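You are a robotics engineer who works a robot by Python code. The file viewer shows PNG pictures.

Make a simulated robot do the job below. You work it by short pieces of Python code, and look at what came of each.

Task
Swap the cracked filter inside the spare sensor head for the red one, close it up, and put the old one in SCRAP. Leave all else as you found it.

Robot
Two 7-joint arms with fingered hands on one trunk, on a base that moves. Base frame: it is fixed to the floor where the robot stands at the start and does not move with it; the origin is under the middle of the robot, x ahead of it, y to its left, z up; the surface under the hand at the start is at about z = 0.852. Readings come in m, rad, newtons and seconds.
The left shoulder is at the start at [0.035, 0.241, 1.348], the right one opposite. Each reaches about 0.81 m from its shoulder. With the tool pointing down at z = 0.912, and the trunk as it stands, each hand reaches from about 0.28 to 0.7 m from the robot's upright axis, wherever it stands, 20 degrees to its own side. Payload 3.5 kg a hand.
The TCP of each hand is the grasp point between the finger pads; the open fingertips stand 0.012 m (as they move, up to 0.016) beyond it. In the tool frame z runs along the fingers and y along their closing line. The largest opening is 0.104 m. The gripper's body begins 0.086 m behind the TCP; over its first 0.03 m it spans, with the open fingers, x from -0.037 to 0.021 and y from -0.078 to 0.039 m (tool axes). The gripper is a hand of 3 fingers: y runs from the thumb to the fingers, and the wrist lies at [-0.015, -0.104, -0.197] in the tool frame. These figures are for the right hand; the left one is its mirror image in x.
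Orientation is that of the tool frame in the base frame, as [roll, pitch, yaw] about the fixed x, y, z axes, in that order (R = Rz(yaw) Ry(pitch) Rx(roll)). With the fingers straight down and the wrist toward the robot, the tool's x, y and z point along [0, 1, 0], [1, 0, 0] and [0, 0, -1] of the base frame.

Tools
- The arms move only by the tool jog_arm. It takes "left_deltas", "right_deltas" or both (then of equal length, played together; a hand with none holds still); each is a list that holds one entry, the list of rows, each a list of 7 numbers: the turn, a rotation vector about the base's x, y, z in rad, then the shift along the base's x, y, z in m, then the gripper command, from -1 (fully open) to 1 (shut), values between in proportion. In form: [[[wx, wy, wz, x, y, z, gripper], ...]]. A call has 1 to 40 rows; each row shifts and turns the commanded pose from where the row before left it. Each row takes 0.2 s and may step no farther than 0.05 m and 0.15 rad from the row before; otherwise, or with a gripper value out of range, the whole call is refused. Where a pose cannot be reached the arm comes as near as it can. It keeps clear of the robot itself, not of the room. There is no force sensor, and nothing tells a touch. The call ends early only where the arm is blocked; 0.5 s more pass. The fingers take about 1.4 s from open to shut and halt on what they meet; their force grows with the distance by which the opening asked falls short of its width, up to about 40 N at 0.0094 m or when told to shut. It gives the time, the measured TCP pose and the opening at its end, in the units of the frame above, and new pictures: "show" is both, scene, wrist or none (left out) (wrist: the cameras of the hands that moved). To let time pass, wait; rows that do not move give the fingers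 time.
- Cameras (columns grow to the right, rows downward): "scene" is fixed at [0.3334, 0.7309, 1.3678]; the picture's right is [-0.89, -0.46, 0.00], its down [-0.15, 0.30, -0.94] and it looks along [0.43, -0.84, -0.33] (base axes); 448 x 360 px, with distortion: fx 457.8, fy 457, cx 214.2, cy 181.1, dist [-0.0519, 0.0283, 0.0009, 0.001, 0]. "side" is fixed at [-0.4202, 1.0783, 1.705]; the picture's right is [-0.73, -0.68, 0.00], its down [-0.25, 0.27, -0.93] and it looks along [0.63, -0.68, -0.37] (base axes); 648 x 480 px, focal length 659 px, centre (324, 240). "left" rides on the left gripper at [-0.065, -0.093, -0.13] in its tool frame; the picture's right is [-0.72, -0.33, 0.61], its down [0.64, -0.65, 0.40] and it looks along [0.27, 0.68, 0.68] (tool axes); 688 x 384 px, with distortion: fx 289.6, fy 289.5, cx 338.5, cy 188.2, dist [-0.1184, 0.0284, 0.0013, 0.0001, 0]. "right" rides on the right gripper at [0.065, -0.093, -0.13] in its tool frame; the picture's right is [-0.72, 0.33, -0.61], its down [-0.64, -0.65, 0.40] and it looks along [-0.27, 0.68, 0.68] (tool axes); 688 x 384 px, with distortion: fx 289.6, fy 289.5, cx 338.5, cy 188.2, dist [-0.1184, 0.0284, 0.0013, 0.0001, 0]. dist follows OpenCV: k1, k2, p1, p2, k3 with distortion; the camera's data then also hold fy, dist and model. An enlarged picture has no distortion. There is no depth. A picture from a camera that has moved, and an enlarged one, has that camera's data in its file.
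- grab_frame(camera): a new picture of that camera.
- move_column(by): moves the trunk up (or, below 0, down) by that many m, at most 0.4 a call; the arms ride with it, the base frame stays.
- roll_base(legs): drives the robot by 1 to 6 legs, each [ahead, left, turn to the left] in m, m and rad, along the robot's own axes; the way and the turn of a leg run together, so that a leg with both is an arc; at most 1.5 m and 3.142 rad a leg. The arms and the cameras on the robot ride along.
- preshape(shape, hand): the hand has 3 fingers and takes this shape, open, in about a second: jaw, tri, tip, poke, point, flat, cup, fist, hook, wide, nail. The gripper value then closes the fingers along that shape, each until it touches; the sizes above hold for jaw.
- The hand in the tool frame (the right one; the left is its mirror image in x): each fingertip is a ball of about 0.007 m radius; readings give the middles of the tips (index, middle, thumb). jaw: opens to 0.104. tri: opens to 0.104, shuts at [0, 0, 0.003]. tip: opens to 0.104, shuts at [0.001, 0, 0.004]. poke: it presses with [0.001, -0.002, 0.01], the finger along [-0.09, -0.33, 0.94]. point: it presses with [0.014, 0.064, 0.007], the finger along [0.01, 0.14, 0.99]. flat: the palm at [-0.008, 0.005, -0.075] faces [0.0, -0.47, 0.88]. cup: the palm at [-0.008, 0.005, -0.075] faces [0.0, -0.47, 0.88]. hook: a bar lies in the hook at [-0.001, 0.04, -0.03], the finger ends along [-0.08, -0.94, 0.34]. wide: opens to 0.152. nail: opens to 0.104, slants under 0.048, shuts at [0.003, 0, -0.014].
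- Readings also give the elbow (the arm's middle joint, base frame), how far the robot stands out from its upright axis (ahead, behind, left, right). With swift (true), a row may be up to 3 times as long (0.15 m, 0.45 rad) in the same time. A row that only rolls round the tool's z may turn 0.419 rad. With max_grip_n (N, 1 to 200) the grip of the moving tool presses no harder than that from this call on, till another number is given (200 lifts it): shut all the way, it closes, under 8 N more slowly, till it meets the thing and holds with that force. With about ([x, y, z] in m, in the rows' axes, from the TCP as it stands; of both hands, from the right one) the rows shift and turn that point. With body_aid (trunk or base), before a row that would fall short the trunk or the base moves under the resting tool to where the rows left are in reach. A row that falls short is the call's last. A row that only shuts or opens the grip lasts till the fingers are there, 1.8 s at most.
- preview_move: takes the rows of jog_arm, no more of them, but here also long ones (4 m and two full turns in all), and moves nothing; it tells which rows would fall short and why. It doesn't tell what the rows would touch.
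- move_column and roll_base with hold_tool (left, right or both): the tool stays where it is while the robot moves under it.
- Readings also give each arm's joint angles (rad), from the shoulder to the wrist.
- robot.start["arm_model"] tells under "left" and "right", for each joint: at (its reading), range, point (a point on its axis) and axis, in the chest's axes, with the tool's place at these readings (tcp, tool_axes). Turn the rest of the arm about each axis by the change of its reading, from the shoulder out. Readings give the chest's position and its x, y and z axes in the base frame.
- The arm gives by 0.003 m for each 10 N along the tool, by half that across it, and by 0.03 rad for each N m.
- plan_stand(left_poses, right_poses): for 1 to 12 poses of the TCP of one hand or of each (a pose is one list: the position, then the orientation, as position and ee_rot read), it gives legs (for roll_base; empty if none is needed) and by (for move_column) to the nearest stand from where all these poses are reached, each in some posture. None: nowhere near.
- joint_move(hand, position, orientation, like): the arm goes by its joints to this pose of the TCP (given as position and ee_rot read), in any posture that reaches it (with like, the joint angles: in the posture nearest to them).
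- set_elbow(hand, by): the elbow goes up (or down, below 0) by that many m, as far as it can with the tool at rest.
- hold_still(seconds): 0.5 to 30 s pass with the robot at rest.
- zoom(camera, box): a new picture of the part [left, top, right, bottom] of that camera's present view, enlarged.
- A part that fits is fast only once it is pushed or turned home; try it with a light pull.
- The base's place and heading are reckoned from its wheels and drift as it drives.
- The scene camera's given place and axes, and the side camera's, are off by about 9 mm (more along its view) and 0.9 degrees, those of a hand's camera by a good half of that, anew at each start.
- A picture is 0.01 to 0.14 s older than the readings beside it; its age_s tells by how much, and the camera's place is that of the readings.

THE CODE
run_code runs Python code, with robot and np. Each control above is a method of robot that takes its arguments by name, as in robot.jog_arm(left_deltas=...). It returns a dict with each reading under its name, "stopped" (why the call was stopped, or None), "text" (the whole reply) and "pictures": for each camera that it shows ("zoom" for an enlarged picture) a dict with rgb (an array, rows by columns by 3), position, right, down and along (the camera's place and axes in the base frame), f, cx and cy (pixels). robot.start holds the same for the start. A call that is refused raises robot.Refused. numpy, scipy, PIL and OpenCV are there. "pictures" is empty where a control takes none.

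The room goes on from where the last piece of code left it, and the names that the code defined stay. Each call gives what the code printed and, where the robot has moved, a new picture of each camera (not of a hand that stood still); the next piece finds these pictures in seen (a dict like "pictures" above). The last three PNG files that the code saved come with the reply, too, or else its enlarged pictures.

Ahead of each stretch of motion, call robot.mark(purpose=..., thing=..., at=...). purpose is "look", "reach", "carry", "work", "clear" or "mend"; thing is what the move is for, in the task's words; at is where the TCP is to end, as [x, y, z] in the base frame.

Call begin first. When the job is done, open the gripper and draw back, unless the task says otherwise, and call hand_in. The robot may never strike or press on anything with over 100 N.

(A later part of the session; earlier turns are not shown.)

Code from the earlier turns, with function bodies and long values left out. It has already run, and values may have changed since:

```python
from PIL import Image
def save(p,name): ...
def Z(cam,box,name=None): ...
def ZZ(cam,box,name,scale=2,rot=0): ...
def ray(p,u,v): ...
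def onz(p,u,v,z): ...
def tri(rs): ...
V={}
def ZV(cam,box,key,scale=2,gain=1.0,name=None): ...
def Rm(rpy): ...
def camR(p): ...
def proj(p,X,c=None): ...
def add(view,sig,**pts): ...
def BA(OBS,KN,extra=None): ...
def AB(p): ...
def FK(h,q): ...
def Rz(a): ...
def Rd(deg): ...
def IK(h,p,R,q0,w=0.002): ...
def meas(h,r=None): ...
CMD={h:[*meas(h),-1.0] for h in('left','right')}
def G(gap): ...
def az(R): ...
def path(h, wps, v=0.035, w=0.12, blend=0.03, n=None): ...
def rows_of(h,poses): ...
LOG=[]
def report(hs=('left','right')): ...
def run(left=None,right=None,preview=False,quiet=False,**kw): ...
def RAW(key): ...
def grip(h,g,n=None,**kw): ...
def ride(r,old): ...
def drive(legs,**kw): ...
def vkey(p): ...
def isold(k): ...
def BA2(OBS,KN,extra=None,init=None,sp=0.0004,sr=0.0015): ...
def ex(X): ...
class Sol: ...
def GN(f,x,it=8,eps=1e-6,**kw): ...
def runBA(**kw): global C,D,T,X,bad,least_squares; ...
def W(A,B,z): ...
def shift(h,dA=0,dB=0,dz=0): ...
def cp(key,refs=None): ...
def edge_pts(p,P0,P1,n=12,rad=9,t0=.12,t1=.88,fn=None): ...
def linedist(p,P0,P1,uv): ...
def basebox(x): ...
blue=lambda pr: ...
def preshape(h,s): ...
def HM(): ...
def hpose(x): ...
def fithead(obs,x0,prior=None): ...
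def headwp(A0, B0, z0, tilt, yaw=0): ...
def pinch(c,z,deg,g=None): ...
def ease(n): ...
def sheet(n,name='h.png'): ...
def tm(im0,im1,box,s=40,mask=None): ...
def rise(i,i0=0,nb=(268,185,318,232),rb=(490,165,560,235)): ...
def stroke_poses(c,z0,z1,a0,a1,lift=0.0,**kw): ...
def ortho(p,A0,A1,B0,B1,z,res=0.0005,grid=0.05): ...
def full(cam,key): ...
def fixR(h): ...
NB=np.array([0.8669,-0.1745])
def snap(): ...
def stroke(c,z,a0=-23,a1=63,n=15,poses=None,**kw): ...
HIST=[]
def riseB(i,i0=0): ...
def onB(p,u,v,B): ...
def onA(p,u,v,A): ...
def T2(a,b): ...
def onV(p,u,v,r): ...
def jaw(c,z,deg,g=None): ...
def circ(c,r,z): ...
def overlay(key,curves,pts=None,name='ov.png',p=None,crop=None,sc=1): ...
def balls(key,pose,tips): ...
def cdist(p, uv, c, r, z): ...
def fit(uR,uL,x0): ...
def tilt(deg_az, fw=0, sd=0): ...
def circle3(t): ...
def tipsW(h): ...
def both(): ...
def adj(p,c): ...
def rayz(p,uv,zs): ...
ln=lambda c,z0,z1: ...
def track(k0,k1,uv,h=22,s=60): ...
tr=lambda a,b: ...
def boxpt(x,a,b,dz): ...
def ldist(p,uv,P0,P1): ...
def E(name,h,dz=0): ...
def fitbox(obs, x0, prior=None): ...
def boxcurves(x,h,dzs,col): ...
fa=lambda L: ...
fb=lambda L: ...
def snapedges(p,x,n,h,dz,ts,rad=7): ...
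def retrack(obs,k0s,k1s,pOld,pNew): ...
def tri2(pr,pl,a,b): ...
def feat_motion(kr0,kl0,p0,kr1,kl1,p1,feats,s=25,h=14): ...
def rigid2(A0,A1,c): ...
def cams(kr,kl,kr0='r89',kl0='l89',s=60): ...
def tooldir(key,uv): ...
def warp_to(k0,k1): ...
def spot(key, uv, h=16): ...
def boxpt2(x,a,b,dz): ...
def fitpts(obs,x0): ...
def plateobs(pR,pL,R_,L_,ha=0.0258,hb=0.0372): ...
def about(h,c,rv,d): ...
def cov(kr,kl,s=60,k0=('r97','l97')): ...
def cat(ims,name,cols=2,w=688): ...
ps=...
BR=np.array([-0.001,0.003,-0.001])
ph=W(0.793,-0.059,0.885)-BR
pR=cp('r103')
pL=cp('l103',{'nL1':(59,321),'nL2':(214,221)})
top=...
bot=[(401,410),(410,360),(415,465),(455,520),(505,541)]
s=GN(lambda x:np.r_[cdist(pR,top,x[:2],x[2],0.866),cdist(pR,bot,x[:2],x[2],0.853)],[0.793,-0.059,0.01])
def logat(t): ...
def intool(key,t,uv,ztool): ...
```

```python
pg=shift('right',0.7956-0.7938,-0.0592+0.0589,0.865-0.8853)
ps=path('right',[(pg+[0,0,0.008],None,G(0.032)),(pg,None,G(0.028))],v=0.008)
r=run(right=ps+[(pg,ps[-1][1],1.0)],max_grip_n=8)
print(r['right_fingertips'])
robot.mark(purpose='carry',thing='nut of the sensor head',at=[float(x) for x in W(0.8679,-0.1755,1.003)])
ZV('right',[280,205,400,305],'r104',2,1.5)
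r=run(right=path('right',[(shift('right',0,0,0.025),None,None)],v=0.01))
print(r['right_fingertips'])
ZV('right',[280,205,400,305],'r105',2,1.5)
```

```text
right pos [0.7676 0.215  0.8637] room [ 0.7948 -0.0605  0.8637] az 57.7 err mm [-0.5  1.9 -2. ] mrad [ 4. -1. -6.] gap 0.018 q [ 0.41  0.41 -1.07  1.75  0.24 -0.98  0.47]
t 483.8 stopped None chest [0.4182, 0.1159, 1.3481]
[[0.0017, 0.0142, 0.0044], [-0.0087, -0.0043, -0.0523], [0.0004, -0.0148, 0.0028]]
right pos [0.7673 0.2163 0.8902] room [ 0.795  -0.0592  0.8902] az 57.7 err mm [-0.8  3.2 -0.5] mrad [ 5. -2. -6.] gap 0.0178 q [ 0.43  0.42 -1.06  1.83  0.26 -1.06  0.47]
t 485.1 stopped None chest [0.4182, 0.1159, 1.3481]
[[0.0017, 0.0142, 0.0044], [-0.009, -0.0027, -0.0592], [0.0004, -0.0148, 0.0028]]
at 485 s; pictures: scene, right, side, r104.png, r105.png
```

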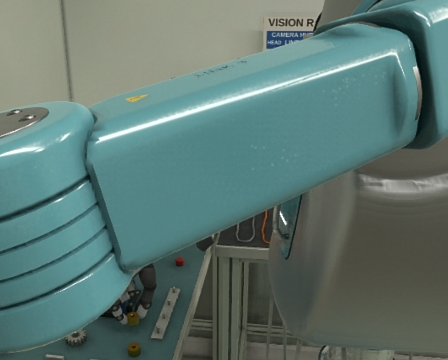

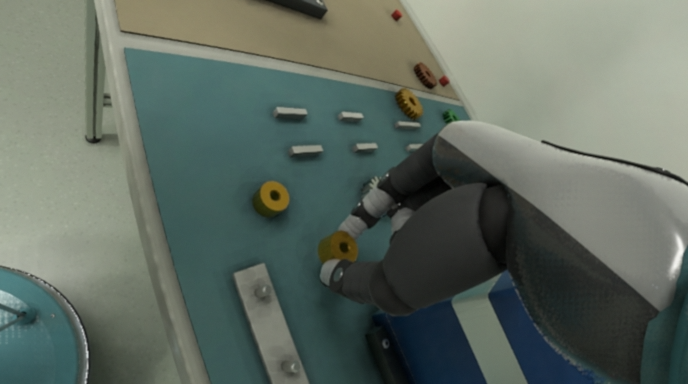

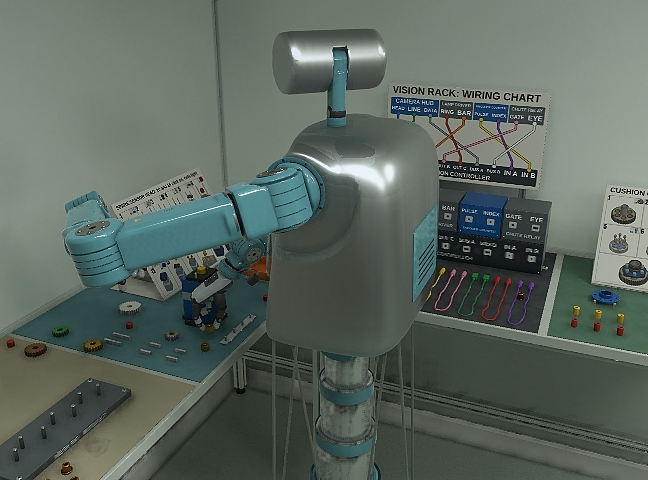

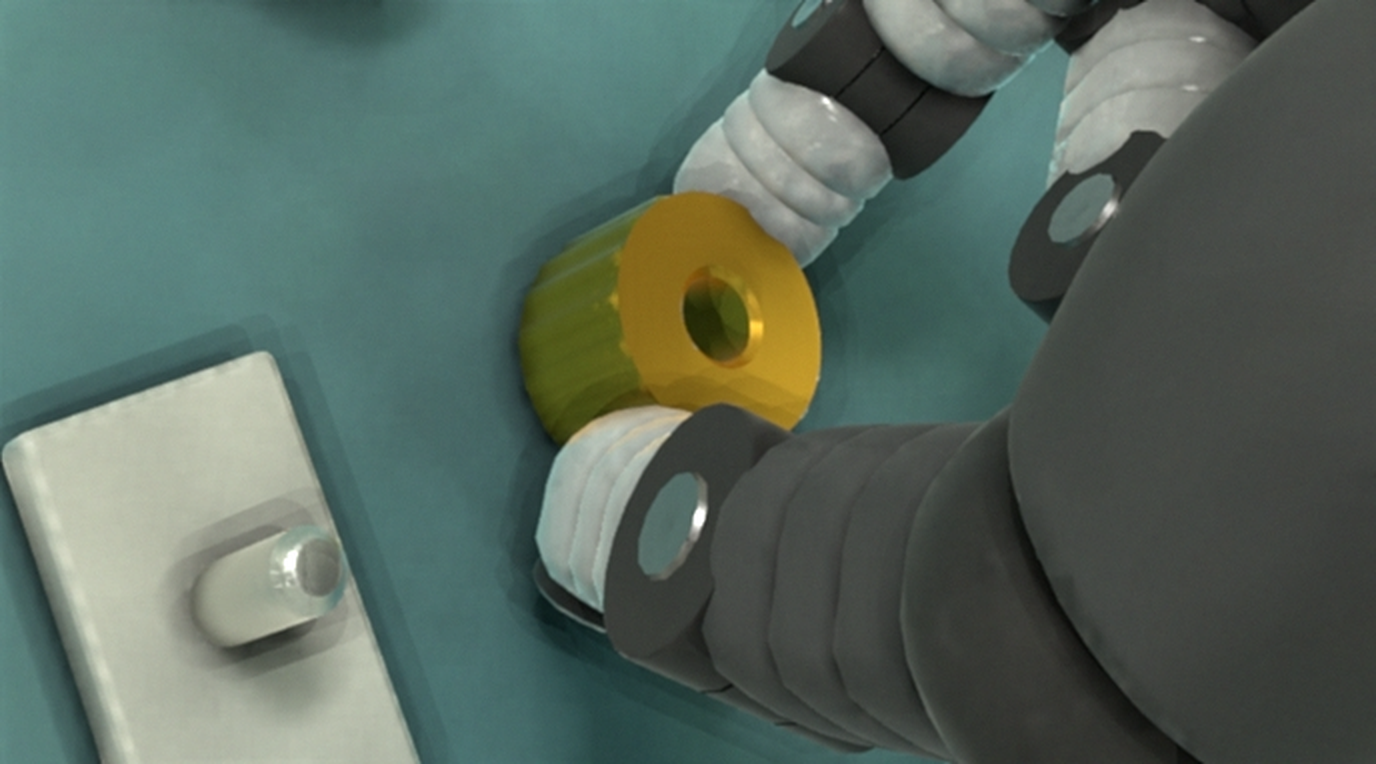

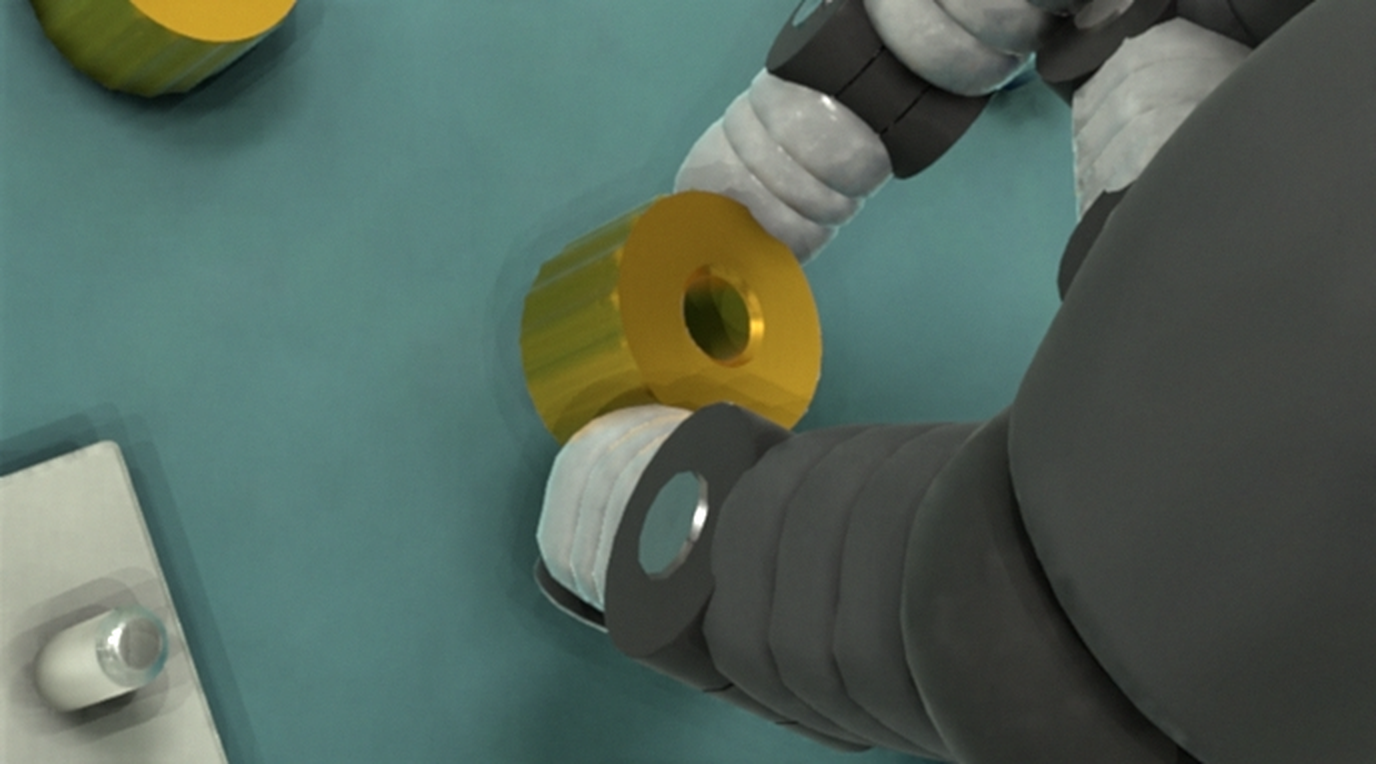

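```python
RODB=np.array([0.8679,-0.1755]); RODA=np.array([0.8668,-0.1209])
CN=np.array([0.0006,-0.0004,0]); RN=Rd(63)
ph=W(*RODB,1.0145)-RN@CN-BR
ps=path('right',[(W(0.797,-0.07,1.0),None,None),(W(0.825,-0.12,1.035),RN,None),(ph+[0,0,0.015],None,None),(ph,None,None)],v=[0.028,0.028,0.022,0.007])
print(np.array([AB(p[0]) for p in ps]).round(3))
r=run(right=ps); print(r['right_fingertips'])
ZV('right',[270,205,400,315],'r106',2,1.6)
ZV('left',[313,35,393,105],'l106',2,1.8)
```

```text
[[ 0.795 -0.063  0.9  ]
 [ 0.795 -0.065  0.923]
 [ 0.796 -0.066  0.949]
 [ 0.796 -0.068  0.976]
 [ 0.8   -0.075  0.999]
 [ 0.809 -0.091  1.015]
 [ 0.82  -0.111  1.028]
 [ 0.832 -0.129  1.034]
 [ 0.844 -0.146  1.033]
 [ 0.857 -0.163  1.032]
 [ 0.866 -0.176  1.029]
 [ 0.869 -0.179  1.023]
 [ 0.869 -0.179  1.018]
 [ 0.869 -0.179  1.015]]
right pos [0.8761 0.1312 1.0131] room [ 0.8681 -0.1764  1.0131] az 62.7 err mm [-1.2  2.2 -2.4] mrad [ 5. -4. -5.] gap 0.0183 q [ 0.65  0.71 -0.8   1.94  0.85 -1.17  0.13]
t 488.3 stopped None chest [0.4182, 0.1159, 1.3478]
[[0.0017, 0.0142, 0.0044], [-0.009, -0.0027, -0.0592], [0.0012, -0.0154, 0.0038]]
at 488 s; pictures: scene, right, side, r106.png, l106.png
```

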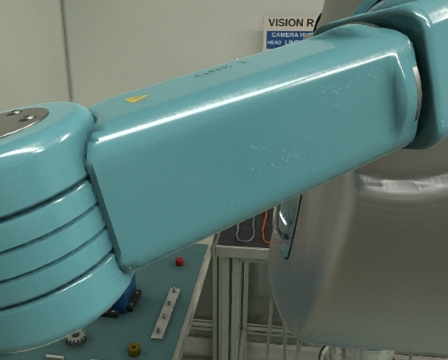

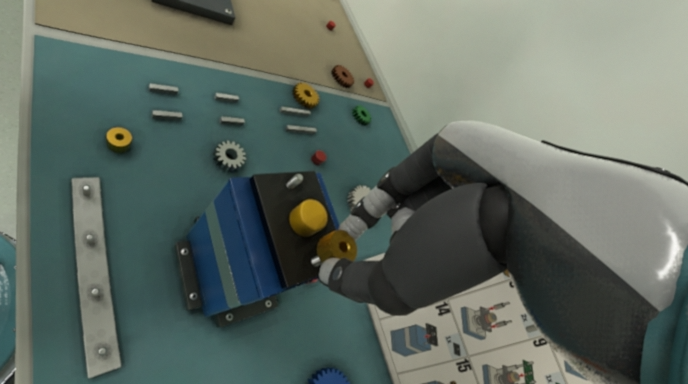

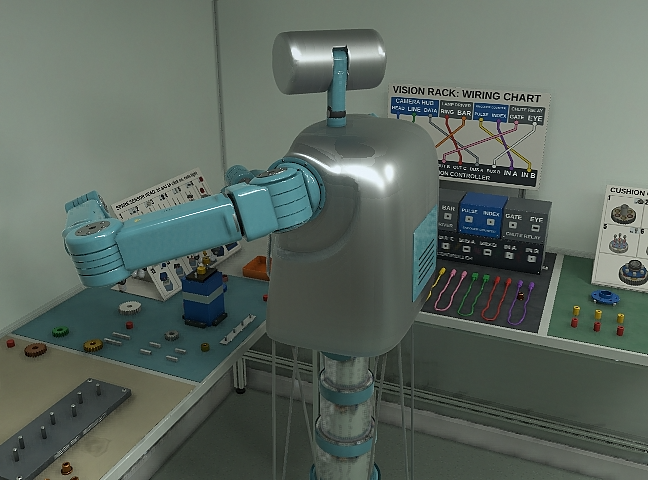

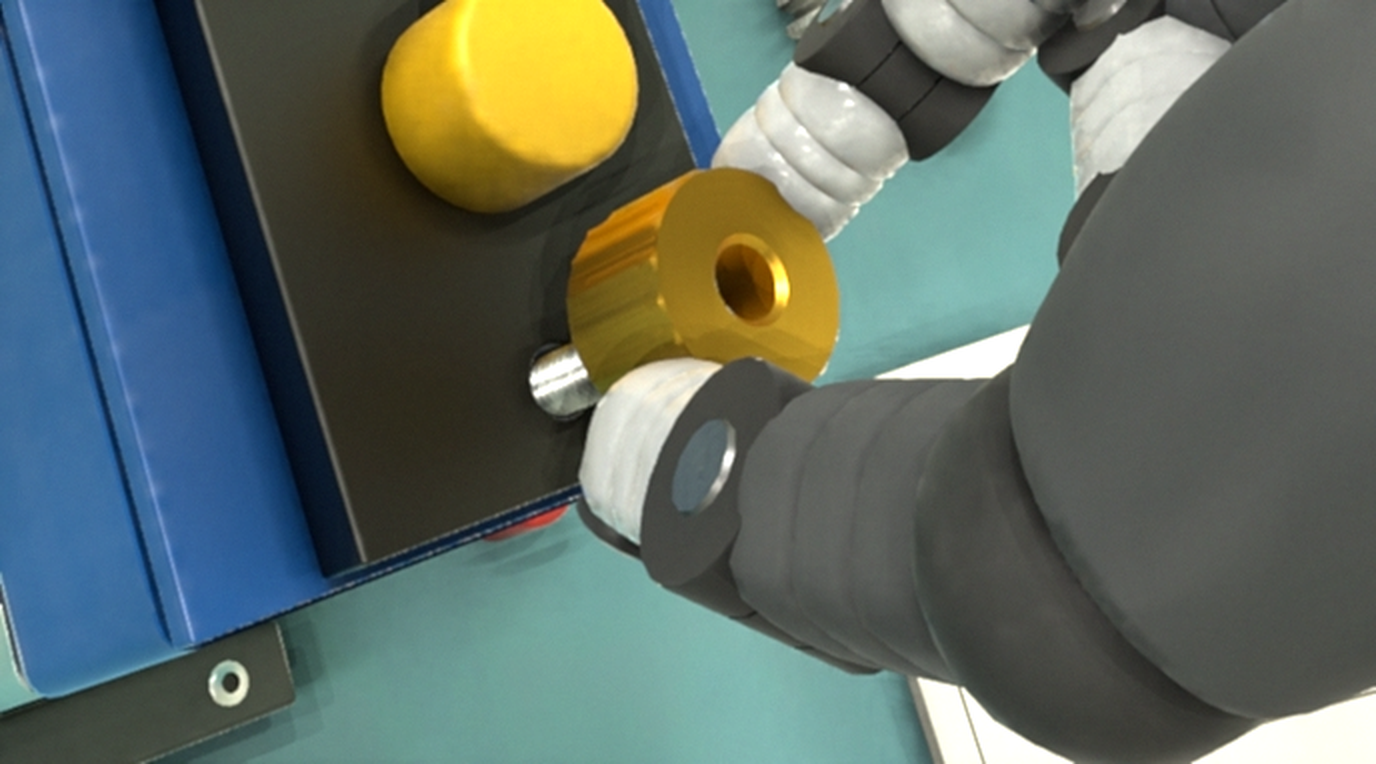

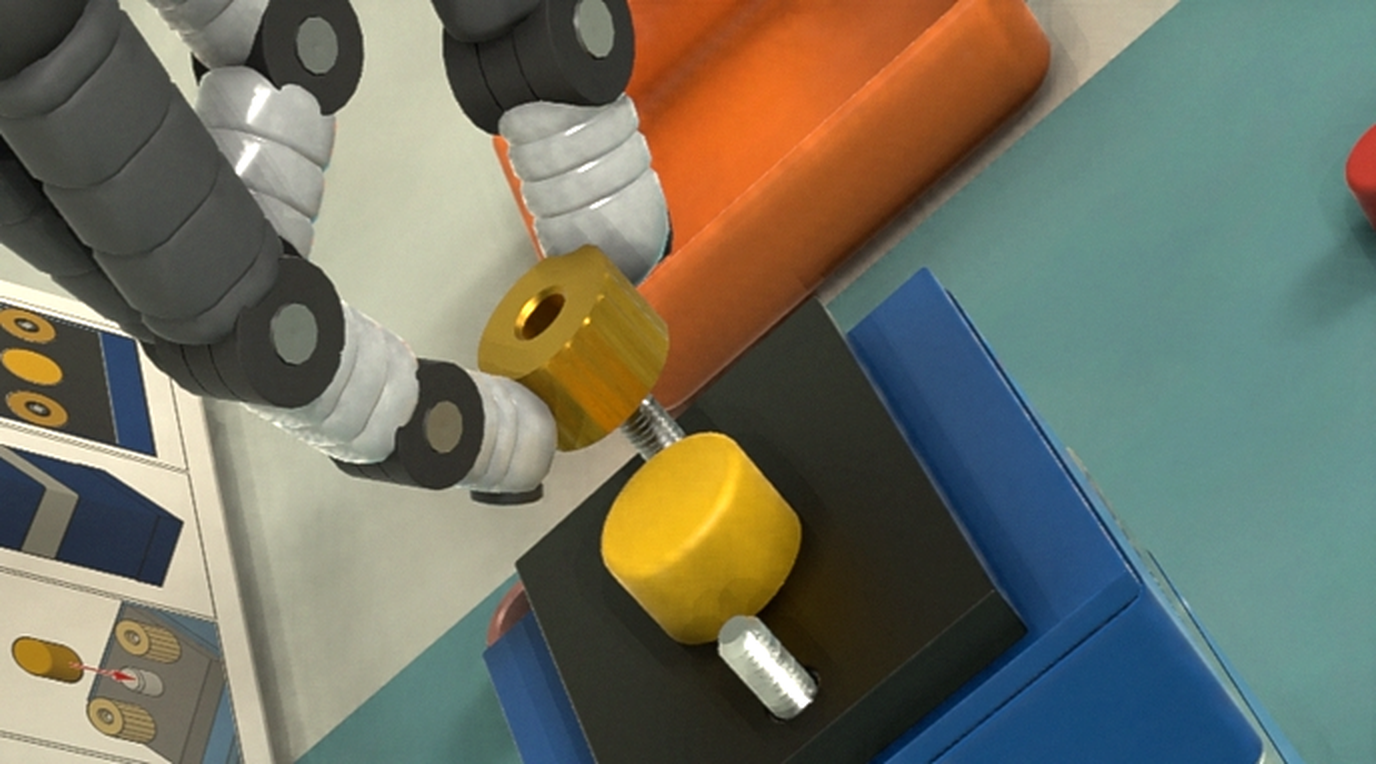

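```python
def vaz(p,uv,c):
    # lateral offset (m, to the left of the view) of a picture point from the vertical through c, and its height
    o,d=ray(p,*uv); o=AB(o); d=AB(d); v=np.array(c)-o[:2]; L=np.linalg.norm(v); v/=L; n=np.array([-v[1],v[0]]); t=L/(d[:2]@v); q=o+t*d; return (q[:2]-c)@n,n,q[2]
def axis_off(pR,pL,nutR,rodR,nutL,rodL,c):
    a,nR,zR=vaz(pR,nutR,c); b,nL,zL=vaz(pL,nutL,c); a0=np.mean([vaz(pR,u,c)[0] for u in rodR]); b0=np.mean([vaz(pL,u,c)[0] for u in rodL])
    return np.linalg.solve(np.array([nR,nL]),[a-a0,b-b0]),zR,zL
pR=cp('r106'); pL=cp('l106')
print('top',axis_off(pR,pL,(752,279),[(552,386),(582,373)],(539,314),[(641,416),(662,443)],RODB))
topR=[(657,250),(665,205),(690,175),(725,168),(775,185),(820,235),(840,305),(830,360),(668,310)]
botR=[(567,300),(573,260),(585,236),(572,340),(590,380)]
topL=[(478,350),(490,310),(525,270),(570,251),(595,250),(603,275),(590,315),(555,357),(515,374),(485,370)]
botL=[(668,345),(660,378),(635,412),(600,440),(565,450)]
s=GN(lambda x:np.r_[cdist(pR,topR,x[:2],0.01,x[2]),cdist(pL,topL,x[:2],0.01,x[2]),cdist(pR,botR,x[3:5],0.01,x[2]-0.0127),cdist(pL,botL,x[3:5],0.01,x[2]-0.0127)],[*RODB,1.015,*RODB]); print(s.x.round(4),s.fun.round(0))
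print([vaz(pR,u,RODB)[0] for u in [(552,386),(582,373)]],[vaz(pL,u,RODB)[0] for u in [(641,416),(662,443)]],vaz(pR,(552,386),RODB)[1:],vaz(pL,(641,416),RODB)[1:])
cv=[(ln(RODB,0.9855,1.016),'red'),(circ(RODB,0.0025,0.9855),'red'),(circ(RODB,0.0025,0.9975),'red'),(circ(s.x[:2],0.01,s.x[2]),'cyan'),(circ(s.x[3:5],0.01,s.x[2]-0.0127),'cyan'),(circ(s.x[3:5],0.003,s.x[2]-0.0127),'cyan')]
overlay('r106',cv,name='ovr.png',crop=(500,140,880,460),sc=3,p=pR); overlay('l106',cv,name='ovl.png',crop=(450,220,770,520),sc=3,p=pL)
```

```text
top (array([0.0008, 0.0017]), np.float64(1.0165225778584284), np.float64(1.01498526433676))
[ 0.8687 -0.1745  1.0153  0.8683 -0.1742] [-0.  3.  4. -0. -1.  0.  2.  3. -1. -1.  4.  4. -2. -0. -1.  1.  2. -5. -6. -1. -1.  0.  0.  1. -1.  2.  1.  1. -0.]
[np.float64(-0.0007674250393731486), np.float64(-0.0007512407066973203)] [np.float64(-0.00019265816257557652), np.float64(3.856931642908996e-05)] (array([-0.1044,  0.9945]), np.float64(0.9848383037738115)) (array([0.9866, 0.163 ]), np.float64(0.9951199857434467))
at 488 s; pictures: ovr.png, ovl.png
```

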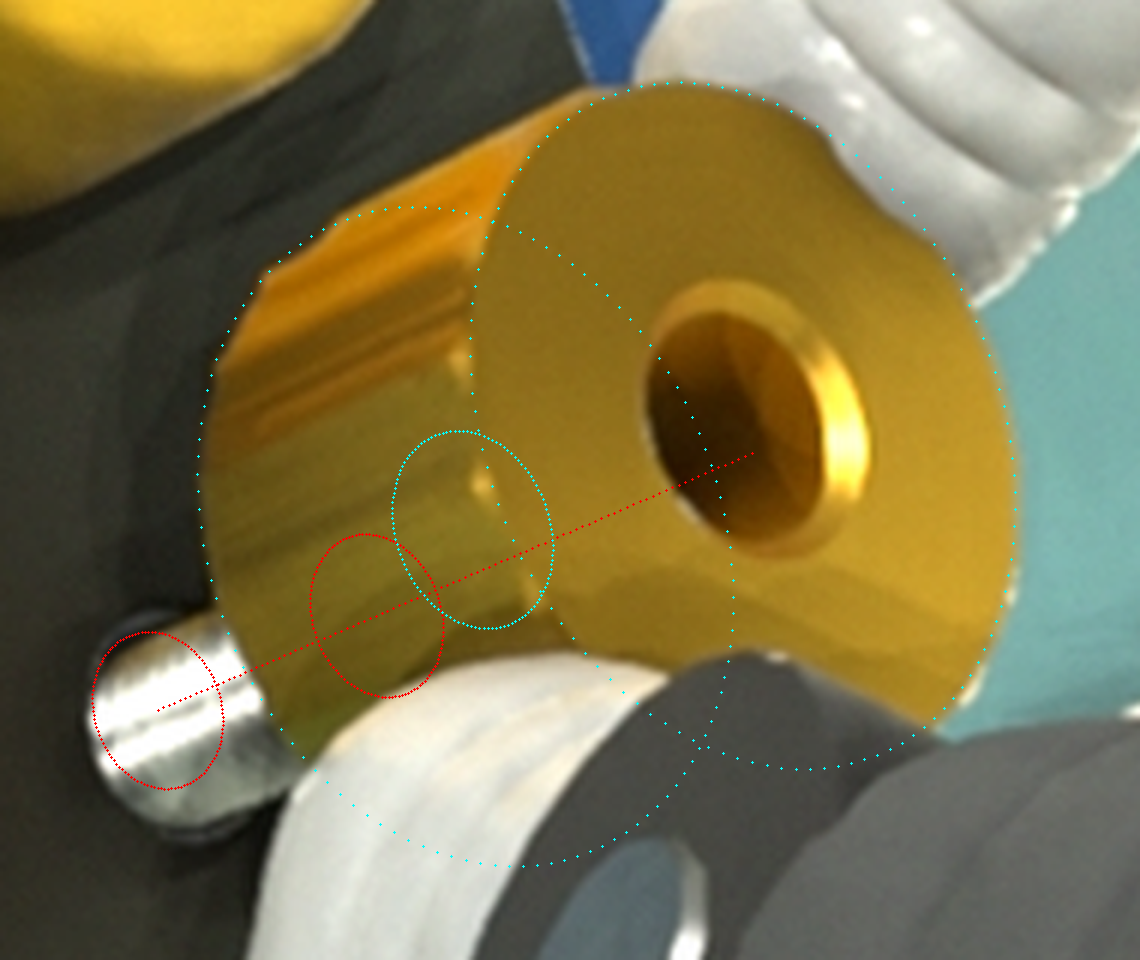

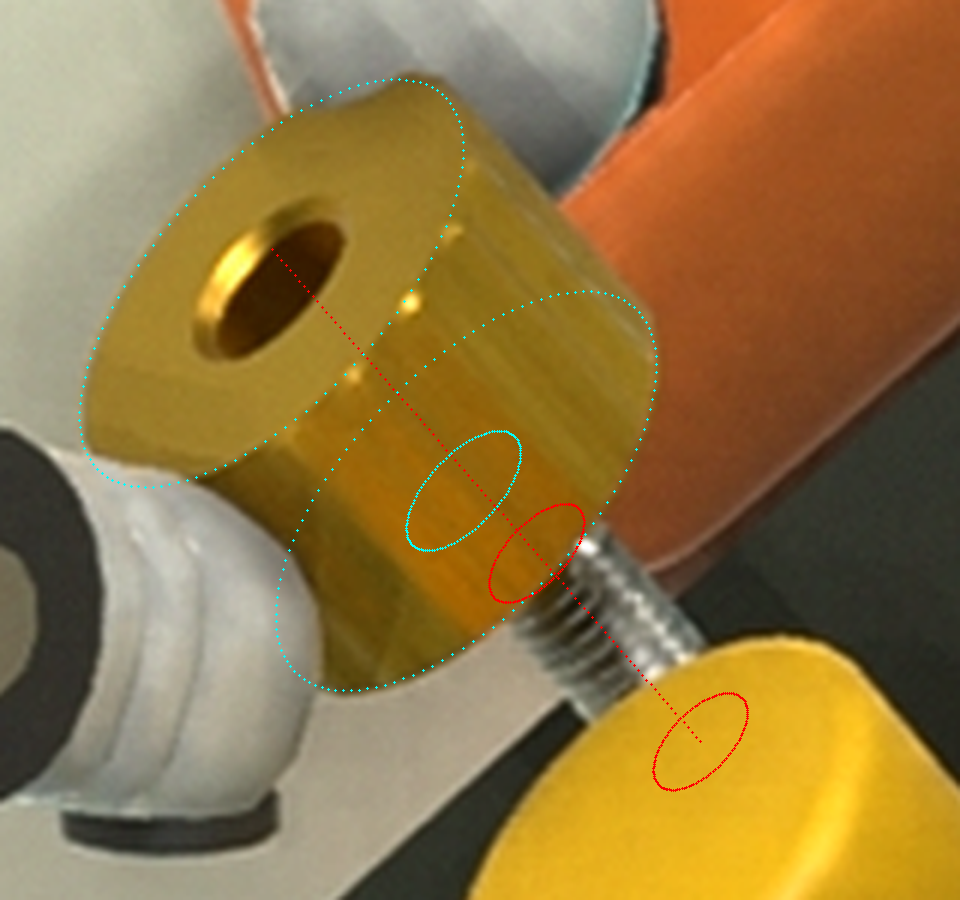

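```python
r=run(right=path('right',[(shift('right',-0.0005,-0.0018,-0.003),None,None)],v=0.002))
ZV('right',[270,205,400,315],'r107',2,1.6)
ZV('left',[313,35,393,105],'l107',2,1.8)
pR=cp('r107'); pL=cp('l107')
rb=track('r106','r107',(552,384),h=24); hn=track('r106','r107',(752,279),h=50,s=15); hl=track('l106','l107',(539,314),h=30); print(rb,hn,hl)
print('top',axis_off(pR,pL,hn,[(rb[0],rb[1]+2)],hl,[(641,416),(662,443)],RODB))
```

```text
right pos [0.8761 0.1304 1.0114] room [ 0.8679 -0.1771  1.0114] az 62.8 err mm [-1.3  3.3 -1.1] mrad [ 4. -6. -4.] gap 0.0183 q [ 0.64  0.71 -0.8   1.94  0.85 -1.16  0.13]
t 489.3 stopped None chest [0.4182, 0.1158, 1.3478]
weak match r107 (552, 384) 0.8
(np.float32(561.52905), np.float32(358.7436)) (np.float32(751.98486), np.float32(279.00464)) (np.float32(550.69885), np.float32(314.719))
top (array([ 0.0001, -0.0002]), np.float64(1.014237931128408), np.float64(1.013860461898187))
at 489 s; pictures: scene, side, r107.png, l107.png
```

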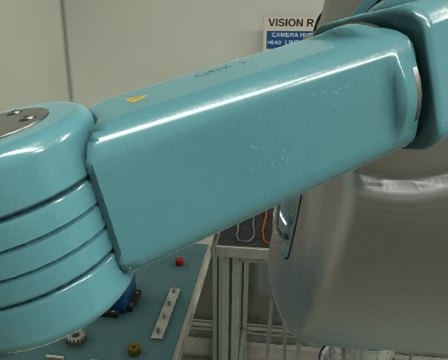

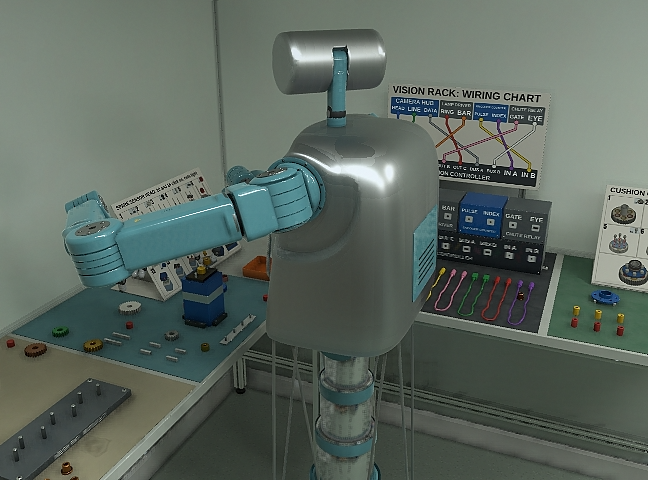

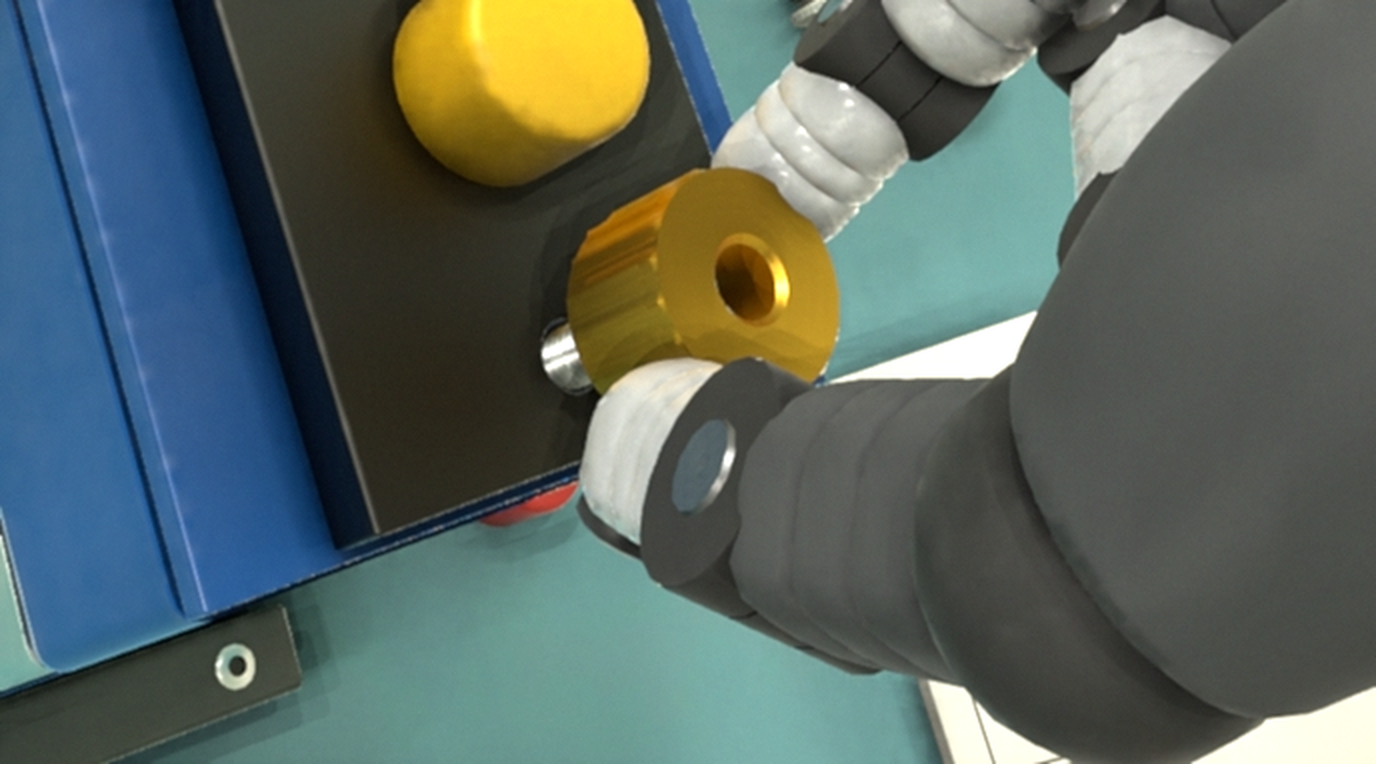

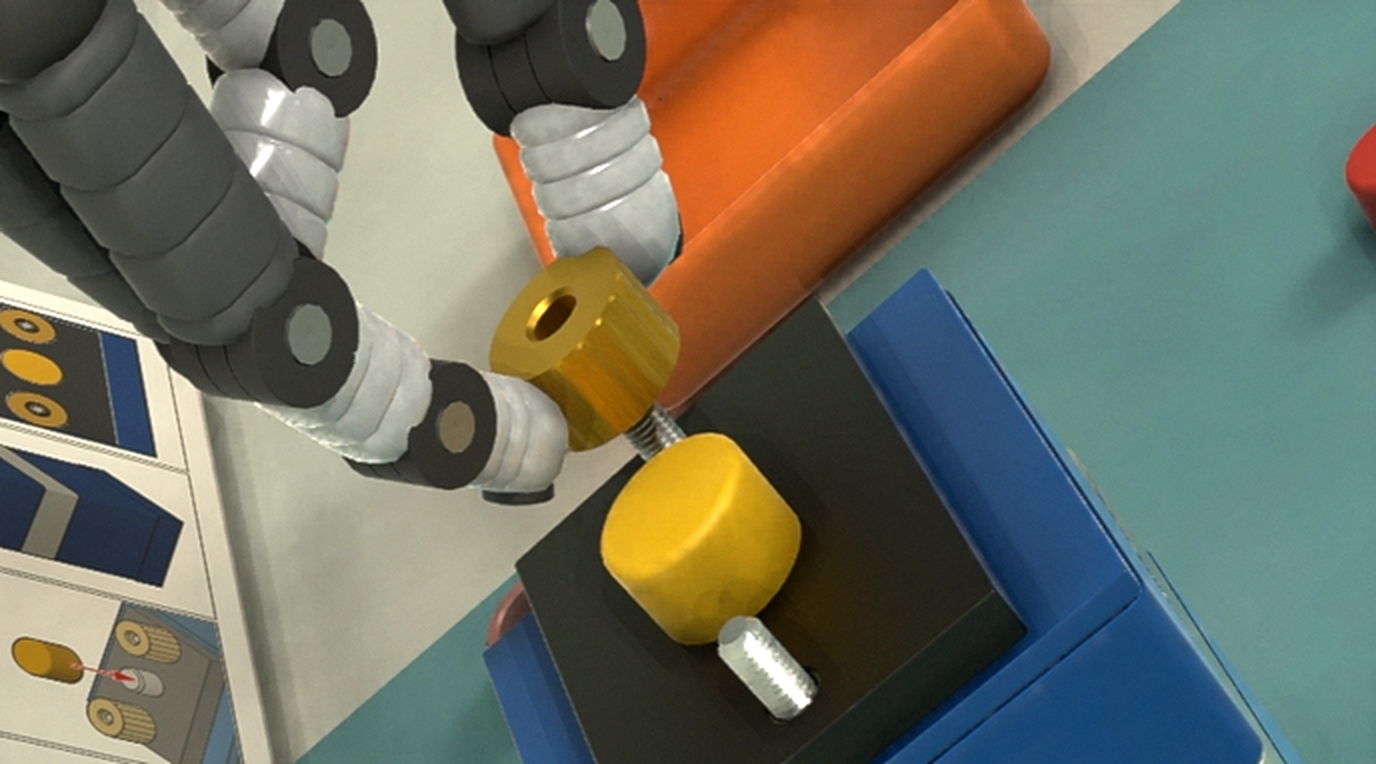

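```python
r=run(right=path('right',[(shift('right',0,0.0002,-0.008),None,None)],v=0.002))
ZV('right',[270,205,400,315],'r108',2,1.6)
ZV('left',[313,35,393,105],'l108',2,1.8)
pR=cp('r108'); pL=cp('l108')
hn=track('r106','r108',(752,279),h=50,s=25); hl=track('l106','l108',(539,314),h=30,s=90); print(hn,hl)
print(vaz(pL,hl,RODB),vaz(pR,hn,RODB))
```

```text
right pos [0.8762 0.1309 1.0038] room [ 0.8681 -0.1767  1.0038] az 62.9 err mm [-1.2  3.6 -0.7] mrad [ 6. -3. -2.] gap 0.0182 q [ 0.63  0.71 -0.8   1.93  0.84 -1.14  0.12]
t 490.5 stopped None chest [0.4183, 0.1159, 1.3478]
(np.float32(752.2157), np.float32(279.0376)) (np.float32(587.90845), np.float32(361.86182))
(np.float64(0.00033872949668234143), array([0.9866, 0.163 ]), np.float64(1.0056932334648523)) (np.float64(0.00043521953853640236), array([-0.1101,  0.9939]), np.float64(1.0055653745498432))
at 491 s; pictures: scene, right, side, r108.png, l108.png
```

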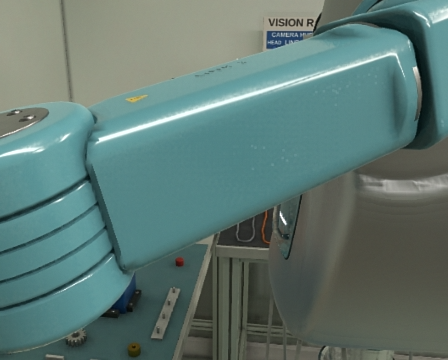

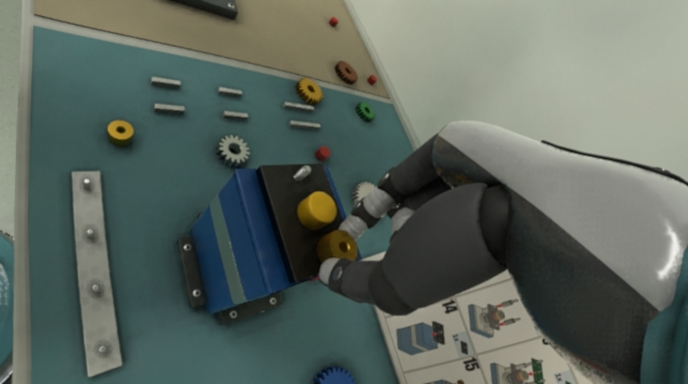

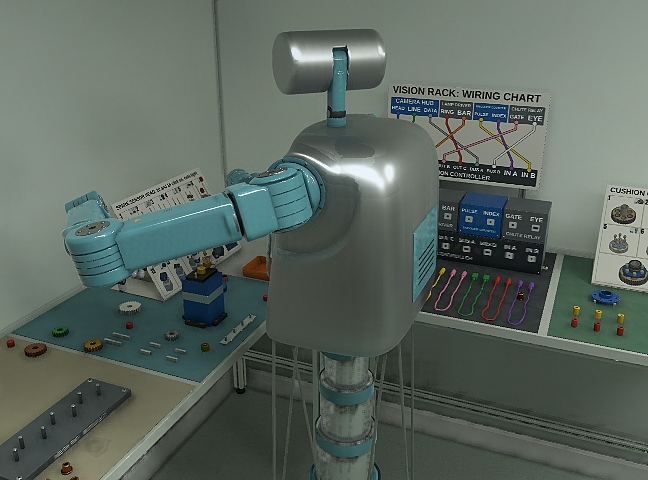

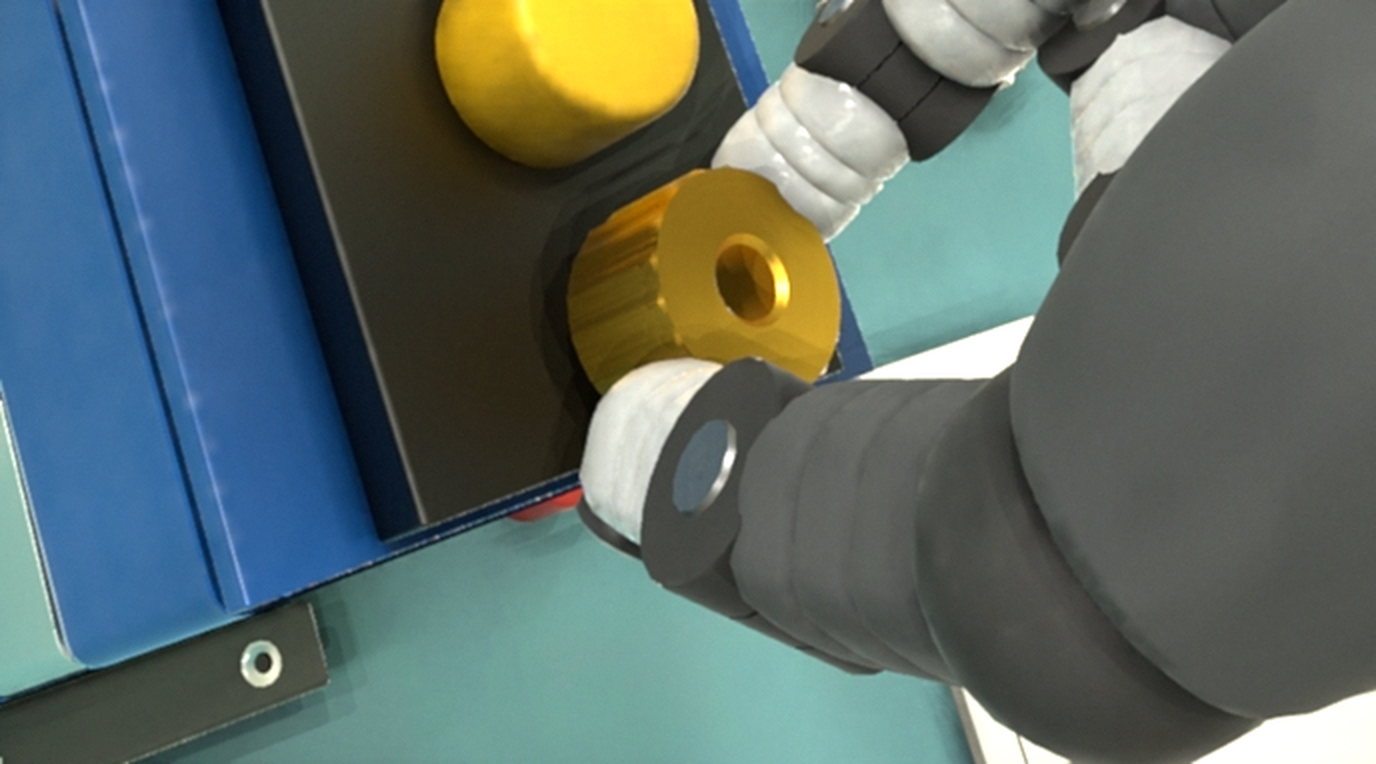

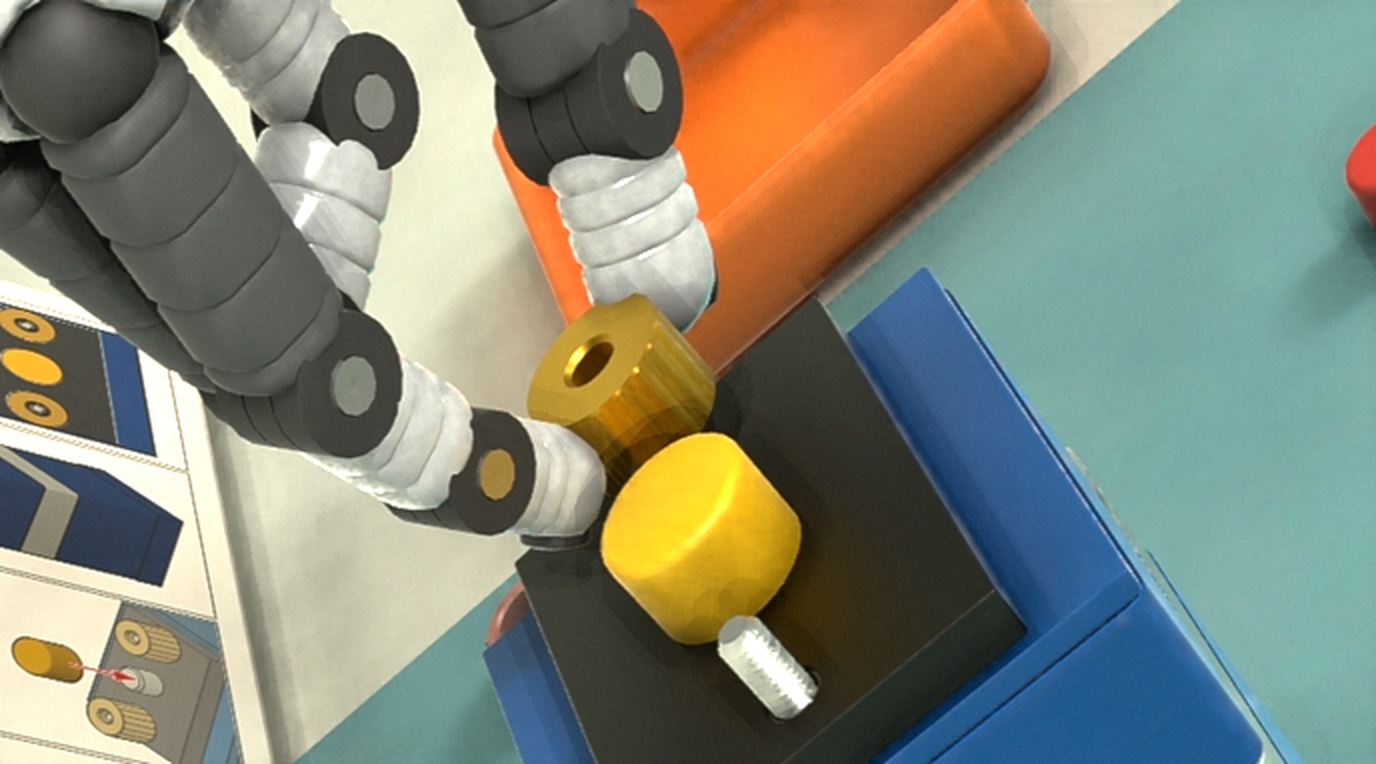

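```python
robot.mark(purpose='work',thing='nut of the sensor head',at=[float(x) for x in W(*RODB,0.9995)])
r=run(right=path('right',[(shift('right',0,0,-0.004),None,None)],v=0.002))
ZV('left',[313,35,393,105],'l109',2,1.8)
hl=track('l106','l109',(539,314),h=30,s=110); print(hl,vaz(cp('l109'),hl,RODB))
p0=CMD['right'][0].copy(); print(AB(p0),AB(pinch(RODB,1.0,63)[0]),AB(pinch(NB,1.0,63)[0]))
r=run(right=[(p0,Rd(63+(-23-63)*t),1.0) for t in ease(10)],max_grip_n=15)
print(r['right_fingertips'])
ZV('right',[270,205,400,315],'r110',2,1.6)
ZV('left',[313,35,393,105],'l110',2,1.8)
hl=track('l106','l110',(539,314),h=30,s=120); print(hl,vaz(cp('l110'),hl,RODB))
```

```text
right pos [0.877  0.1297 1.0008] room [ 0.8685 -0.1781  1.0008] az 62.7 err mm [-0.4  2.4  0.3] mrad [ 5. -4. -5.] gap 0.0182 q [ 0.63  0.71 -0.81  1.92  0.84 -1.13  0.12]
t 491.4 stopped None chest [0.4179, 0.1158, 1.3478]
(np.float32(600.0812), np.float32(377.3423)) (np.float64(0.00023531522818643022), array([0.9865, 0.1638]), np.float64(1.003082538028126))
[ 0.868  -0.1804  1.0005] [ 0.8681 -0.179   1.0008] [ 0.8671 -0.178   1.0008]
right pos [0.8766 0.1302 0.9996] room [ 0.8683 -0.1775  0.9996] az -23.3 err mm [-0.8  2.9 -0.9] mrad [-1. -1. -4.] gap 0.0177 q [ 0.53  0.21 -0.77  1.86 -0.18 -2.    1.36]
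t 493.8 stopped None chest [0.4167, 0.1168, 1.349]
[[-0.0004, 0.0138, 0.0039], [-0.009, -0.0027, -0.0592], [-0.0013, -0.0159, 0.0027]]
(np.float32(597.036), np.float32(380.26825)) (np.float64(0.0005432735822861606), array([0.9864, 0.1644]), np.float64(1.0031584835092873))
at 494 s; pictures: scene, right, side, l109.png, r110.png, l110.png
```

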